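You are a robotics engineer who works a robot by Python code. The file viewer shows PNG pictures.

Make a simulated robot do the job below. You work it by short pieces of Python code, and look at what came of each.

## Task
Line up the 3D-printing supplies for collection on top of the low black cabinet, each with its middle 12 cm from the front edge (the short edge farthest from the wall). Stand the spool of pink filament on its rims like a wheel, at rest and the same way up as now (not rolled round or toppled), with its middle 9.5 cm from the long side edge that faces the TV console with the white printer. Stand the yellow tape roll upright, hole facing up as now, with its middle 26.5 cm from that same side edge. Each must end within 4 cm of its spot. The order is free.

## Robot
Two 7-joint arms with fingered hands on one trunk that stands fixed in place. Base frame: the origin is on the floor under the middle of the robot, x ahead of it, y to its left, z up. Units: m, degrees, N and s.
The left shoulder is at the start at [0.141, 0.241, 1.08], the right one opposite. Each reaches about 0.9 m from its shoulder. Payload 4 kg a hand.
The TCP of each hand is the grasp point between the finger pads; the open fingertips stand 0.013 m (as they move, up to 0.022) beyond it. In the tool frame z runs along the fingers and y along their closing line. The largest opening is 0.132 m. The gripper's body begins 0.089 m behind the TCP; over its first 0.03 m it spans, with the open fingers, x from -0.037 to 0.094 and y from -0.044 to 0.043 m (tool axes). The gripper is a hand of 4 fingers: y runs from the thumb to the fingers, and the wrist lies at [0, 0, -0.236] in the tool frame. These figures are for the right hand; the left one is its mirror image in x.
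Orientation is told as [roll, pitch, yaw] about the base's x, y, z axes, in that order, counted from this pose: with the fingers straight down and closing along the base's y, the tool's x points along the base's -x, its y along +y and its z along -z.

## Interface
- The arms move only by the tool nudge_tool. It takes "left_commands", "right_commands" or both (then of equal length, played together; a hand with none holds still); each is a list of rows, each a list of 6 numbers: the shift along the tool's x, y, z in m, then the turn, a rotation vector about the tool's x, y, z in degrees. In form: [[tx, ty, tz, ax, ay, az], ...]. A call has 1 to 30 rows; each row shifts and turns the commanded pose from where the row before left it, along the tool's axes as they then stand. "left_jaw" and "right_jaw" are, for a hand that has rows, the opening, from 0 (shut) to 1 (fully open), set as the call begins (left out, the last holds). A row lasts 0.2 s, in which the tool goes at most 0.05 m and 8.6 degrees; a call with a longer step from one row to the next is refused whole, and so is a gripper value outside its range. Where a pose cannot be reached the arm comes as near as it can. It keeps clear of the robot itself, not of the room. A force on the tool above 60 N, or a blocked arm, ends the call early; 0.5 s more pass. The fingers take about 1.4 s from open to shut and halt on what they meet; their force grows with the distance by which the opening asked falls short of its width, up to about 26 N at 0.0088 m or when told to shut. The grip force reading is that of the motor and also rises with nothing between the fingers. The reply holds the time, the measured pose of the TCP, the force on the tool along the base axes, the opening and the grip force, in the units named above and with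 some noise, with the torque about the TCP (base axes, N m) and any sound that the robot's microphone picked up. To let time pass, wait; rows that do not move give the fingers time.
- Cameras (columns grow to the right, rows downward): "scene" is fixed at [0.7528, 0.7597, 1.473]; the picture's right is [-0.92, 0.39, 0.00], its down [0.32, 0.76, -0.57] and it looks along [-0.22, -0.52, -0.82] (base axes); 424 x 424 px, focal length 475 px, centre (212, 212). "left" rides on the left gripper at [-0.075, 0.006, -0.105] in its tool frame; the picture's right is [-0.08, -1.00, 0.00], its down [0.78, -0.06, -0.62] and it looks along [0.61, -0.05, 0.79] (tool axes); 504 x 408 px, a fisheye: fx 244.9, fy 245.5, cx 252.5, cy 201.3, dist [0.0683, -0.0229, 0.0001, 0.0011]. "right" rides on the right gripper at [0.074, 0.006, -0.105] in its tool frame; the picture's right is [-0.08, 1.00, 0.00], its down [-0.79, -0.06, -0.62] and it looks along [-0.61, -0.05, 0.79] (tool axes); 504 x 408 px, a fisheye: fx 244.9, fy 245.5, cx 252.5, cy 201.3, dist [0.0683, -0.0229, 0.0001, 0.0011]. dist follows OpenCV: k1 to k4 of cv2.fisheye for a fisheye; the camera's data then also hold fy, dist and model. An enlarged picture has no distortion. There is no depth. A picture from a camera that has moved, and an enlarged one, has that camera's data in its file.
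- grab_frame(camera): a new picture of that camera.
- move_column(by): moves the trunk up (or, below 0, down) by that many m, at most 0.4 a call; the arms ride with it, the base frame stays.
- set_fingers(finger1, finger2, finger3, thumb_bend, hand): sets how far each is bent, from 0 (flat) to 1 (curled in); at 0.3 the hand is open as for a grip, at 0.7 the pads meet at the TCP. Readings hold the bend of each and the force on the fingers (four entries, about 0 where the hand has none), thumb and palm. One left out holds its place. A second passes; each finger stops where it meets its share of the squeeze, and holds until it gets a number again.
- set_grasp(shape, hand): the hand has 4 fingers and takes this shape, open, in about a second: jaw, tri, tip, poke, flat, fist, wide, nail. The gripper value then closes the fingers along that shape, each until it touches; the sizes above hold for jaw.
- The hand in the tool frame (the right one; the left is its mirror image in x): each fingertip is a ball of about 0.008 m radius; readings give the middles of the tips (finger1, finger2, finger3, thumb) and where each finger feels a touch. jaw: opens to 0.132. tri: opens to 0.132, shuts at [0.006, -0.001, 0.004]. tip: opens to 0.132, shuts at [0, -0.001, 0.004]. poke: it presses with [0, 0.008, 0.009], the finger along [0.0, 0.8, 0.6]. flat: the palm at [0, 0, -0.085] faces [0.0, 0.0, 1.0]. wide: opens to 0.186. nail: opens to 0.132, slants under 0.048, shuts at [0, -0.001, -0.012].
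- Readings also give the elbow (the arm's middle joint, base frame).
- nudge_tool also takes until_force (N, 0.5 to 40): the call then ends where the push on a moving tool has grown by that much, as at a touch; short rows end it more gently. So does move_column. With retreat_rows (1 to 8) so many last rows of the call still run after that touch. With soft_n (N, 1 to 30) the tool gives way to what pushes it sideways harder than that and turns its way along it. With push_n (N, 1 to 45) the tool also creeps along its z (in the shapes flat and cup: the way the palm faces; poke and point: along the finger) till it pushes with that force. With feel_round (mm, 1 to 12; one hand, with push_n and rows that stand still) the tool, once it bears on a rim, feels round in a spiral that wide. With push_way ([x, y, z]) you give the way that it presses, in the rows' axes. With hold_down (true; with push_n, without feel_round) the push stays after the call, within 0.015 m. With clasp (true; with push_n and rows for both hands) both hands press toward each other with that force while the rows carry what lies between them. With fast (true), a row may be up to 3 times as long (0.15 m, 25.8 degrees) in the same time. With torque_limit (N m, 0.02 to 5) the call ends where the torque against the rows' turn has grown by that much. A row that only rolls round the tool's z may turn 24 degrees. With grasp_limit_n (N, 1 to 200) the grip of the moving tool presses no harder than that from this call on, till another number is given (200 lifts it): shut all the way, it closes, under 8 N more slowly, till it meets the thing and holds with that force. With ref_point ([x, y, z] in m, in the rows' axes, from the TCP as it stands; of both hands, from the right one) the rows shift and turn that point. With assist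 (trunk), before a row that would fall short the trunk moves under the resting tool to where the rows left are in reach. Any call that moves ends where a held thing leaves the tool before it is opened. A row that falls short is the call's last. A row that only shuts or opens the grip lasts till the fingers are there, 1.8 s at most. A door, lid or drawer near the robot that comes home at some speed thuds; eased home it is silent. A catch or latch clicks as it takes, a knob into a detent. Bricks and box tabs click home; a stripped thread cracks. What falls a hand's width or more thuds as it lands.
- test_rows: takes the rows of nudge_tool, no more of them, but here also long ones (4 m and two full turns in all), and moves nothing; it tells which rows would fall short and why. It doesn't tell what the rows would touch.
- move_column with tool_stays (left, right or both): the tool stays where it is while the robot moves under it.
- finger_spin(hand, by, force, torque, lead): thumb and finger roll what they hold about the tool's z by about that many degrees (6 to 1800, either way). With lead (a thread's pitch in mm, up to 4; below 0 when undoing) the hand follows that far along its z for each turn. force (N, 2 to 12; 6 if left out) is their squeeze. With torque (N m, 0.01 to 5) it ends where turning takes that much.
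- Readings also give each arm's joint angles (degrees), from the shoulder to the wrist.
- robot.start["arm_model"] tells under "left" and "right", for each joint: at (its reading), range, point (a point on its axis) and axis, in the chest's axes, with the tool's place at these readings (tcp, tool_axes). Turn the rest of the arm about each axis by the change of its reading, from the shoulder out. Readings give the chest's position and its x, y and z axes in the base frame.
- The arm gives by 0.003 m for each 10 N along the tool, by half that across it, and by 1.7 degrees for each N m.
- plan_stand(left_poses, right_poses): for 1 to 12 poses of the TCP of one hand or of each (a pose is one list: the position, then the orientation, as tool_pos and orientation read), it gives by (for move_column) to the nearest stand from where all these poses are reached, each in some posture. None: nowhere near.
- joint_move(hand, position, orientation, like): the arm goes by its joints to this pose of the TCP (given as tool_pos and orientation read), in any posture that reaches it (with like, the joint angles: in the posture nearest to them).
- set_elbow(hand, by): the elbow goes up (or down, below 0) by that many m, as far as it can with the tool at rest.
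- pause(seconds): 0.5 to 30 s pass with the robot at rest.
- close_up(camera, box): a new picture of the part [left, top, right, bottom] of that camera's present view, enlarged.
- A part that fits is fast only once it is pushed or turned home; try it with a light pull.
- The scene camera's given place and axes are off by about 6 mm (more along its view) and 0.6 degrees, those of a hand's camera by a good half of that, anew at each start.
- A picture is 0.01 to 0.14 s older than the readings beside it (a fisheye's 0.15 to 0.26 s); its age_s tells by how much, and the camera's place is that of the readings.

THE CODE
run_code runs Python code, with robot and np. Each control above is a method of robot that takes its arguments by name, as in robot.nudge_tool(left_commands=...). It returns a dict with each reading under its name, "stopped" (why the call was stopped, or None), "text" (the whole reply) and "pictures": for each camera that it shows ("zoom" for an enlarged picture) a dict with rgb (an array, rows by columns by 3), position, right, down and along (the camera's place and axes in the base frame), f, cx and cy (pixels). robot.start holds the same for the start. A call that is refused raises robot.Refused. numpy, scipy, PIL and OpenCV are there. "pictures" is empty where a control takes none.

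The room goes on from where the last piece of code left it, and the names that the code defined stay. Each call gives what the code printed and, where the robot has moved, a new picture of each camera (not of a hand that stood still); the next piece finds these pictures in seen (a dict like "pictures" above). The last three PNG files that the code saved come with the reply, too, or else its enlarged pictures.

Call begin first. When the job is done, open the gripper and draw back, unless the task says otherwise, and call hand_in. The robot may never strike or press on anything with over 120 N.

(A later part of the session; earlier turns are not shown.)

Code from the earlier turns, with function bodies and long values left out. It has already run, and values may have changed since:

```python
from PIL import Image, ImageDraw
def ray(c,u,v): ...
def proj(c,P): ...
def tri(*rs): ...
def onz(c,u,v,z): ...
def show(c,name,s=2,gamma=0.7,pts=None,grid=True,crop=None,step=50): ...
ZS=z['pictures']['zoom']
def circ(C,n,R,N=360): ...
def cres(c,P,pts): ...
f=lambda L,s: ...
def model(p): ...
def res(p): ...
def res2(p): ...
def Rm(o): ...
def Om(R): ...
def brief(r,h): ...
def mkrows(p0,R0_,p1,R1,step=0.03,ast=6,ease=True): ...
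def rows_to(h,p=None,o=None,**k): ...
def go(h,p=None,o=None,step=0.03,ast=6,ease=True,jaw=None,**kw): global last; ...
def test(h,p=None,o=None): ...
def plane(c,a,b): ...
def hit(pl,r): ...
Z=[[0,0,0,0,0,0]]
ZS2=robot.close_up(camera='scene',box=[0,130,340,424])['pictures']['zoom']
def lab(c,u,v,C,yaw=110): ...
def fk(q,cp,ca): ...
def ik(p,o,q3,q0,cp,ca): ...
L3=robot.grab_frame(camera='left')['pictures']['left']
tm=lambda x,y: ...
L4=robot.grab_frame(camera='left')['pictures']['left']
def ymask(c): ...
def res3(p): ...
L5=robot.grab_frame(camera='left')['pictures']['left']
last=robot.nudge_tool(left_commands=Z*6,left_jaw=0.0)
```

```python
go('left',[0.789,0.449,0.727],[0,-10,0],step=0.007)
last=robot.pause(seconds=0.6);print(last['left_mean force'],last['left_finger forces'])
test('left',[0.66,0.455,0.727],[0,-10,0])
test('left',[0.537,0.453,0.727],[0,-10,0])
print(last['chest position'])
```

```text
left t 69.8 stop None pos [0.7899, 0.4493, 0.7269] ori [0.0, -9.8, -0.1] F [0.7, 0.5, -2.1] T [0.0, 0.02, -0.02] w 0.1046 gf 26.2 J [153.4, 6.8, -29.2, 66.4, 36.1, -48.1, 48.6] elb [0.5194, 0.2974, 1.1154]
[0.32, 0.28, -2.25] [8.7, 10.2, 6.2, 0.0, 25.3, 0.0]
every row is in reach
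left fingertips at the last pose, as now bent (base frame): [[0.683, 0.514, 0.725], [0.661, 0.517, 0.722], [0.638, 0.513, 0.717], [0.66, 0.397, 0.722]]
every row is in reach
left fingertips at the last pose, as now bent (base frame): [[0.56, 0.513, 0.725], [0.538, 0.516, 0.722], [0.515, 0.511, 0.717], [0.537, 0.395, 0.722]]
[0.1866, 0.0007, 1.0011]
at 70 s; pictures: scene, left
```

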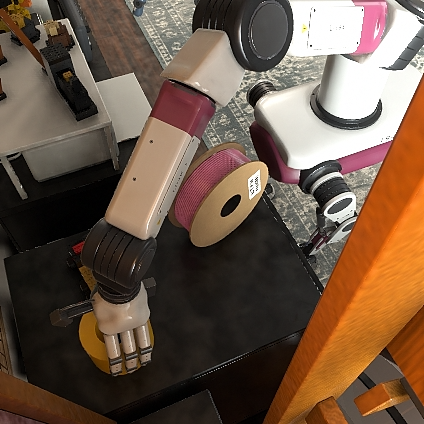

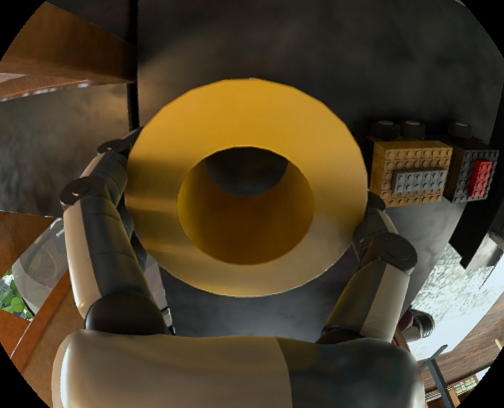

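```python
for x in [0.69,0.61,0.537]:
    go('left',[x,0.452,0.727],[0,-10,0],step=0.015)
    if last['stopped'] or last['left_elbow'][1]>0.45: break
```

```text
left t 72.7 stop None pos [0.6886, 0.454, 0.7253] ori [0.0, -9.8, -0.1] F [0.2, 1.0, -1.6] T [-0.01, 0.03, 0.0] w 0.1045 gf 25.9 J [166.9, 8.9, -27.3, 94.0, 36.7, -33.2, 36.2] elb [0.4747, 0.3068, 1.1843]
left t 74.8 stop None pos [0.6126, 0.4502, 0.7287] ori [0.0, -10.1, 0.0] F [0.4, -0.4, -1.0] T [0.01, 0.02, -0.04] w 0.1045 gf 26.1 J [169.6, 2.0, -36.5, 110.8, 61.7, -33.4, 9.4] elb [0.4701, 0.2734, 1.2044]
left t 76.9 stop None pos [0.536, 0.4548, 0.7252] ori [0.0, -10.0, -0.1] F [0.1, -0.4, -1.7] T [-0.01, 0.03, 0.02] w 0.1046 gf 26.2 J [168.9, -2.1, -45.3, 124.6, 80.4, -38.7, -14.6] elb [0.4724, 0.2515, 1.2036]
at 77 s; pictures: scene, left
```

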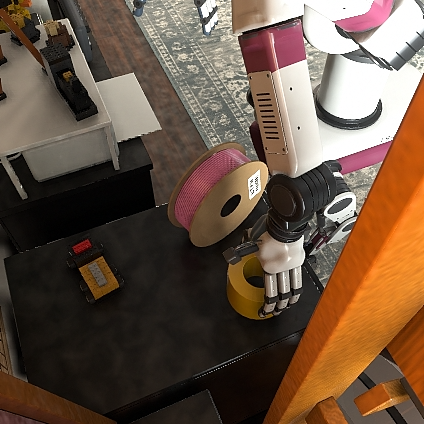

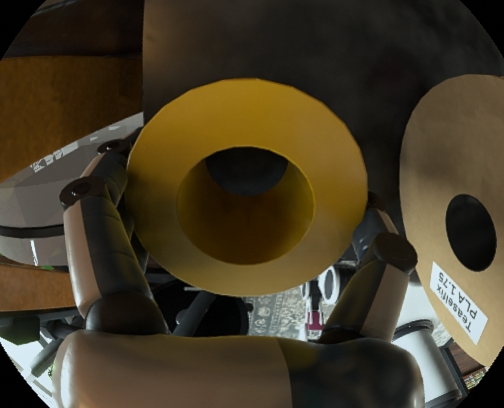

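```python
go('left',[0.538,0.450,0.705],[0,-10,0],step=0.007)
go('left',[0.538,0.450,0.690],[0,-10,0],step=0.002,until_force=3,ease=False)
last=robot.pause(seconds=0.6);brief(last,'left');print(last['left_mean force'],last['left_finger forces'])
```

```text
left t 78.3 stop None pos [0.5376, 0.4468, 0.7058] ori [0.1, -10.0, -0.1] F [-0.3, 0.6, -1.7] T [0.0, -0.03, 0.01] w 0.1046 gf 25.9 J [161.5, -7.1, -48.6, 124.6, 89.0, -45.8, -18.2] elb [0.4967, 0.2215, 1.1639]
left t 80.6 stop stopped in row 9 (left hand): the force on the tool changed by as much as was asked; the commanded pose now lies on the row's line, as far along as the tool got pos [0.5366, 0.4518, 0.6949] ori [0.1, -10.0, 0.0] F [-0.2, -0.7, -1.8] T [-0.03, -0.02, 0.01] w 0.1038 gf 26.1 J [160.3, -5.7, -47.7, 124.0, 90.6, -45.0, -19.8] elb [0.5048, 0.2302, 1.1566]
left t 81.2 stop None pos [0.5366, 0.4518, 0.6949] ori [0.0, -10.0, 0.0] F [0.7, -0.7, -1.6] T [0.01, 0.02, 0.04] w 0.1038 gf 25.9 J [160.3, -5.6, -47.7, 124.0, 90.6, -45.0, -19.8] elb [0.5048, 0.2302, 1.1566]
[-0.26, 0.1, -1.84] [7.9, 11.0, 5.5, 0.1, 24.2, 0.0]
at 81 s; pictures: scene, left
```

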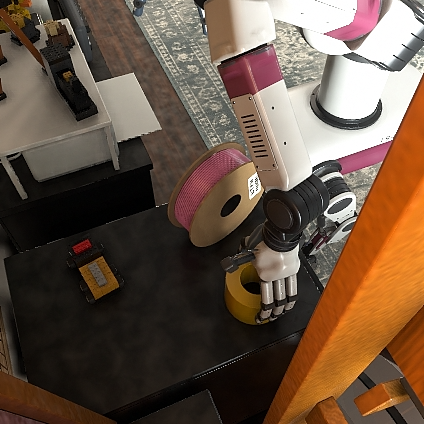

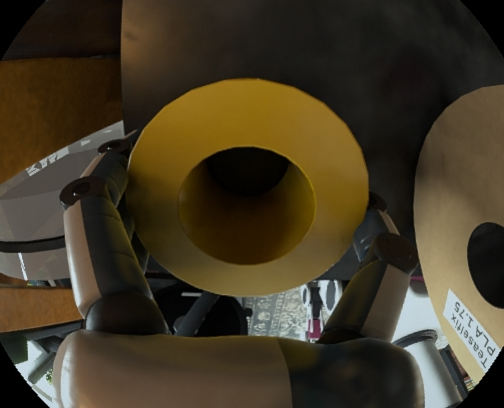

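```python
last=robot.nudge_tool(left_commands=[[0.0002,0,0.001,0,0,0]]+Z*3);brief(last,'left');print(last.get('left_mean force'))
last=robot.nudge_tool(left_commands=Z*3,left_jaw=0.86)
last=robot.nudge_tool(left_commands=Z*3,left_jaw=1.0);brief(last,'left');print(last['left_finger forces'])
test('left',[0.537,0.451,0.77],[0,-10,0])
test('left',[0.56,0.451,0.80],[0,-10,0])
```

```text
left t 82.4 stop None pos [0.5362, 0.4518, 0.6946] ori [0.2, -10.1, -0.1] F [-0.6, -0.8, 0.6] T [0.11, 0.01, 0.02] w 0.1036 gf 26.4 J [158.2, -6.8, -48.7, 123.7, 91.8, -46.6, -19.8] elb [0.5035, 0.2249, 1.1474]
[-0.41, -0.21, 0.69]
left t 85.0 stop None pos [0.537, 0.4499, 0.6926] ori [0.1, -10.1, -0.1] F [0.4, -0.1, -0.4] T [-0.04, 0.01, 0.0] w 0.1317 gf 0.1 J [158.2, -6.7, -48.6, 123.6, 91.9, -46.6, -19.8] elb [0.5066, 0.2249, 1.1494]
[0.0, 0.2, 0.0, 0.0, 0.0, 0.0]
every row is in reach
left fingertips at the last pose, as now bent (base frame): [[0.561, 0.526, 0.77], [0.538, 0.526, 0.766], [0.516, 0.526, 0.762], [0.538, 0.376, 0.769]]
every row is in reach
left fingertips at the last pose, as now bent (base frame): [[0.584, 0.526, 0.8], [0.561, 0.526, 0.796], [0.539, 0.526, 0.792], [0.561, 0.376, 0.799]]
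at 85 s; pictures: scene, left
```

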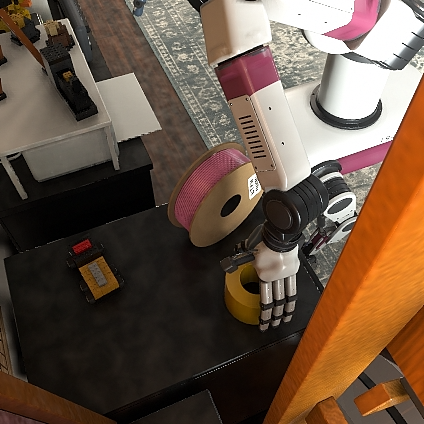

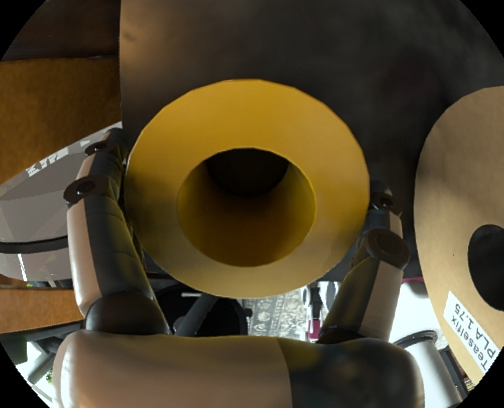

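```python
go('left',[0.537,0.451,0.77],[0,-10,0],step=0.01)
last=robot.pause(seconds=0.5)
L6=robot.grab_frame(camera='left')['pictures']['left']
test('left',[0.56,0.45,0.85],[0,-10,0])
test('left',[0.58,0.44,0.93],[0,-15,0])
test('left',[0.58,0.44,0.93],[0,-30,0])
```

```text
left t 87.5 stop None pos [0.538, 0.4531, 0.7704] ori [-0.3, -10.0, 0.4] F [-0.2, -0.8, 0.3] T [0.02, 0.0, 0.01] w 0.1318 gf 0.1 J [163.3, -13.1, -57.9, 124.1, 80.1, -55.7, -10.1] elb [0.4836, 0.1888, 1.1819]
left hand would fall short: row 2 (row 2: the arm would meet the robot's body; short by 0.017 m and 0.0 degrees; another posture of the arm reaches the last pose; with assist the robot looks for a place from which the rows are in reach)
left fingertips at the last pose, as now bent (base frame): [[0.583, 0.522, 0.85], [0.561, 0.522, 0.845], [0.538, 0.522, 0.842], [0.56, 0.372, 0.848]]
left hand would fall short: row 2, 3, 4 (row 2: the arm would meet the robot's body; short by 0.026 m and 1.0 degrees; another posture of the arm reaches the last pose; with assist the robot looks for a place from which the rows are in reach)
left fingertips at the last pose, as now bent (base frame): [[0.603, 0.512, 0.932], [0.581, 0.512, 0.925], [0.559, 0.512, 0.92], [0.58, 0.362, 0.928]]
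left hand would fall short: row 2, 3, 4 (row 2: the arm would meet the robot's body; short by 0.031 m and 4.0 degrees; another posture of the arm reaches the last pose; with assist the robot looks for a place from which the rows are in reach)
left fingertips at the last pose, as now bent (base frame): [[0.602, 0.512, 0.938], [0.583, 0.512, 0.926], [0.562, 0.512, 0.915], [0.581, 0.362, 0.928]]
at 88 s; pictures: scene, left
```

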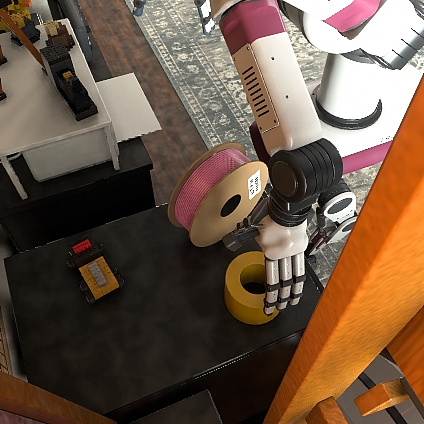

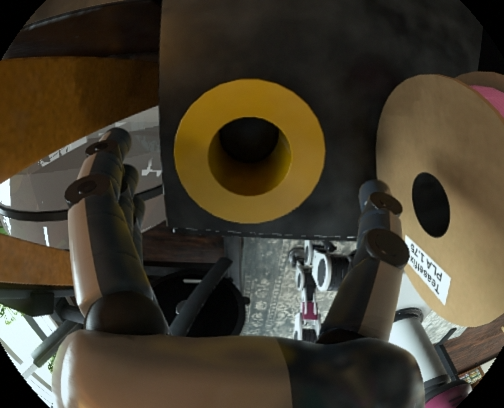

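```python
for i in range(4):
    last=robot.move_column(by=0.035);brief(last,'left');print('  right',last['right_tool_pos'],last['chest position'])
    p=last['left_tool_pos']
    if last['stopped'] or abs(p[1]-0.45)>0.02 or p[0]>0.6: break
```

```text
left t 89.2 stop None pos [0.5388, 0.4505, 0.806] ori [-0.1, -10.0, 0.4] F [-0.9, 0.4, 0.0] T [-0.01, -0.02, -0.01] w 0.1318 gf 0.0 J [169.4, -3.8, -45.0, 120.7, 65.3, -39.9, 1.5] elb [0.426, 0.2382, 1.2652]
  right [0.5, -0.029, 0.9656] [0.1624, -0.0002, 1.0328]
left t 90.3 stop None pos [0.5378, 0.4509, 0.8412] ori [-0.1, -10.0, 0.4] F [-0.6, -0.4, -0.1] T [0.01, -0.01, -0.02] w 0.1318 gf 0.1 J [168.6, 6.1, -34.7, 116.0, 44.7, -29.5, 20.2] elb [0.372, 0.2973, 1.3248]
  right [0.5002, -0.0299, 0.9988] [0.137, -0.0006, 1.0685]
left t 91.4 stop None pos [0.5374, 0.4508, 0.8763] ori [-0.2, -10.1, 0.4] F [-0.3, 0.1, -0.3] T [-0.02, 0.01, 0.0] w 0.1318 gf 0.0 J [161.2, 10.0, -29.9, 110.9, 33.2, -28.0, 32.3] elb [0.3432, 0.3154, 1.3522]
  right [0.4991, -0.03, 1.0343] [0.1071, -0.0008, 1.1056]
left t 92.6 stop None pos [0.5372, 0.4509, 0.91] ori [-0.2, -10.0, 0.4] F [0.8, 0.6, 1.1] T [0.01, 0.0, 0.02] w 0.1318 gf 0.1 J [153.4, 10.8, -27.9, 105.7, 29.1, -29.8, 38.0] elb [0.3295, 0.319, 1.3816]
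  right [0.5004, -0.0298, 1.0708] [0.083, -0.0006, 1.1398]
at 93 s; pictures: scene, right, left
```

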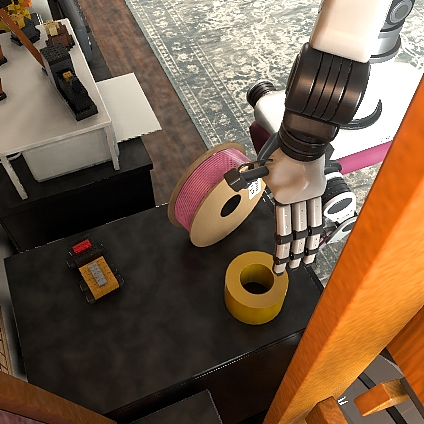

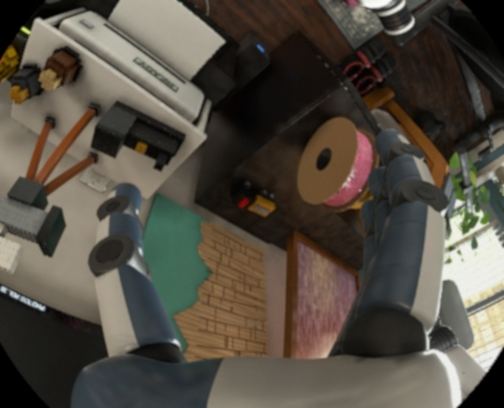

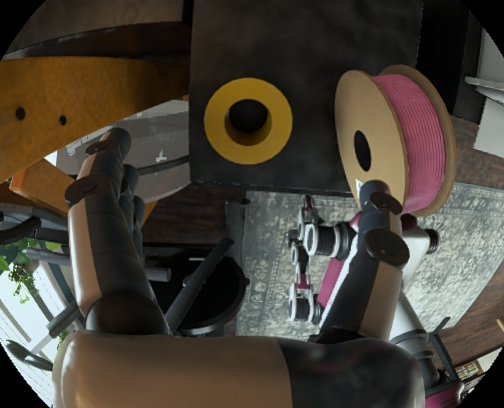

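```python
test('left',[0.42,0.42,0.96],[0,-10,0])
go('left',[0.42,0.42,0.96],[0,-10,0],step=0.02)
last=robot.pause(seconds=5)
ZS3=robot.close_up(camera='scene',box=[0,130,340,424])['pictures']['zoom']
show(ZS3,'a.png',2.3)
d=np.abs(ZS3['rgb'].astype(int)-ZS2['rgb'].astype(int)).max(2)
Image.fromarray(np.hstack([ZS['rgb'],ZS3['rgb'],np.repeat(np.clip(d*2,0,255)[...,None],3,2).astype(np.uint8)])).save('b.png')
```

```text
every row is in reach
left fingertips at the last pose, as now bent (base frame): [[0.444, 0.495, 0.96], [0.422, 0.495, 0.955], [0.399, 0.495, 0.952], [0.421, 0.345, 0.958]]
left t 94.9 stop None pos [0.4222, 0.4227, 0.9604] ori [-0.1, -10.1, -0.1] F [0.6, 0.8, -0.1] T [0.05, 0.01, -0.02] w 0.1318 gf 0.0 J [169.5, 1.7, -37.0, 129.8, 40.1, -28.4, 20.2] elb [0.2552, 0.2718, 1.443]
at 100 s; pictures: scene, left, a.png, b.png
```

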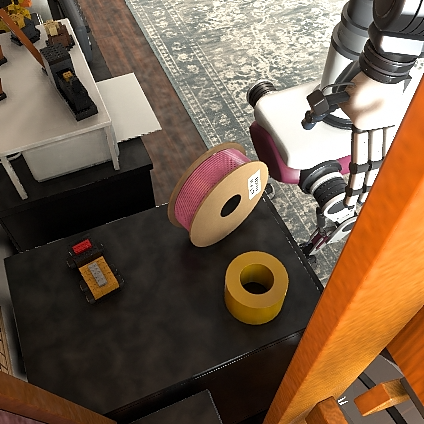

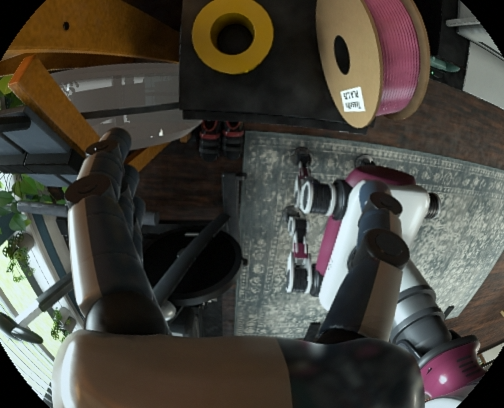

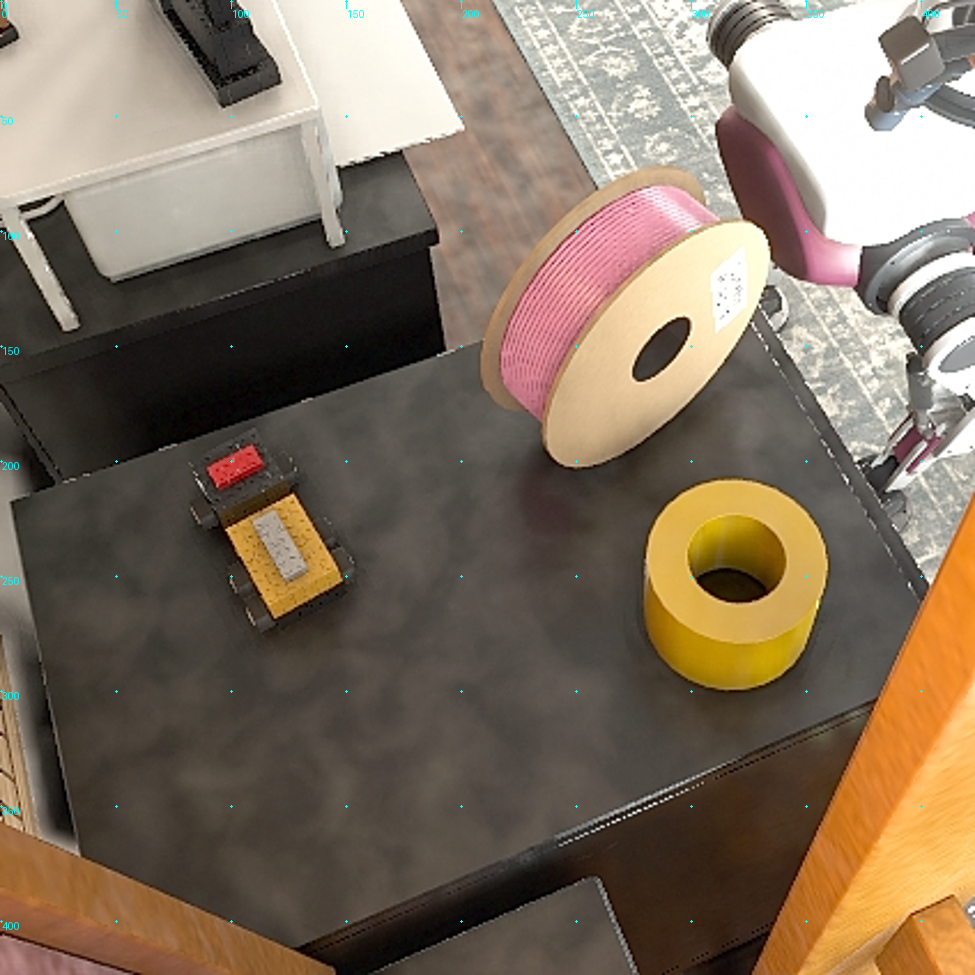

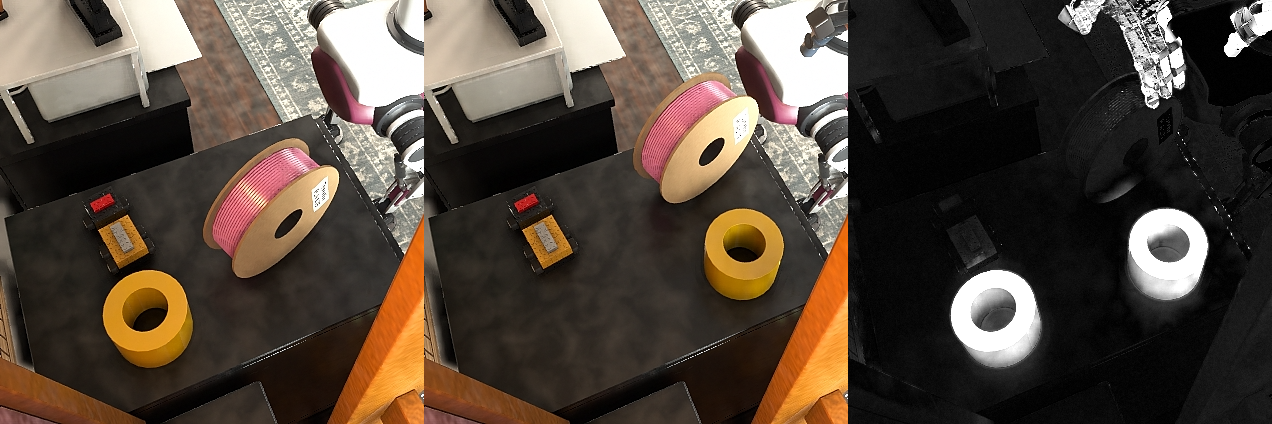

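```python
c0=onz(ZS,310,114.5,0.649);c1=onz(ZS,4,218,0.649)
ex=(c1-c0)/np.linalg.norm(c1-c0);ey=np.array([-ex[1],ex[0],0])
T=onz(ZS3,737/2.3-.3,559/2.3-.3,0.722)
Sp=onz(ZS3,662/2.3-.3,349/2.3-.3,0.749)-0.031*np.array([np.cos(np.radians(109.5)),np.sin(np.radians(109.5)),0])
for n,P in [('spool',Sp),('tape',T)]: print(n,P,'from front',round((P-c0)@ex,3),'from side',round((P-c0)@ey,3))
```

```text
spool [0.5299 0.2722 0.749 ] from front 0.113 from side 0.092
tape [0.5336 0.4455 0.722 ] from front 0.116 from side 0.265
at 100 s; pictures: none, as the robot has not moved
```

Request:
hand_in()

```text
Handed in.
```

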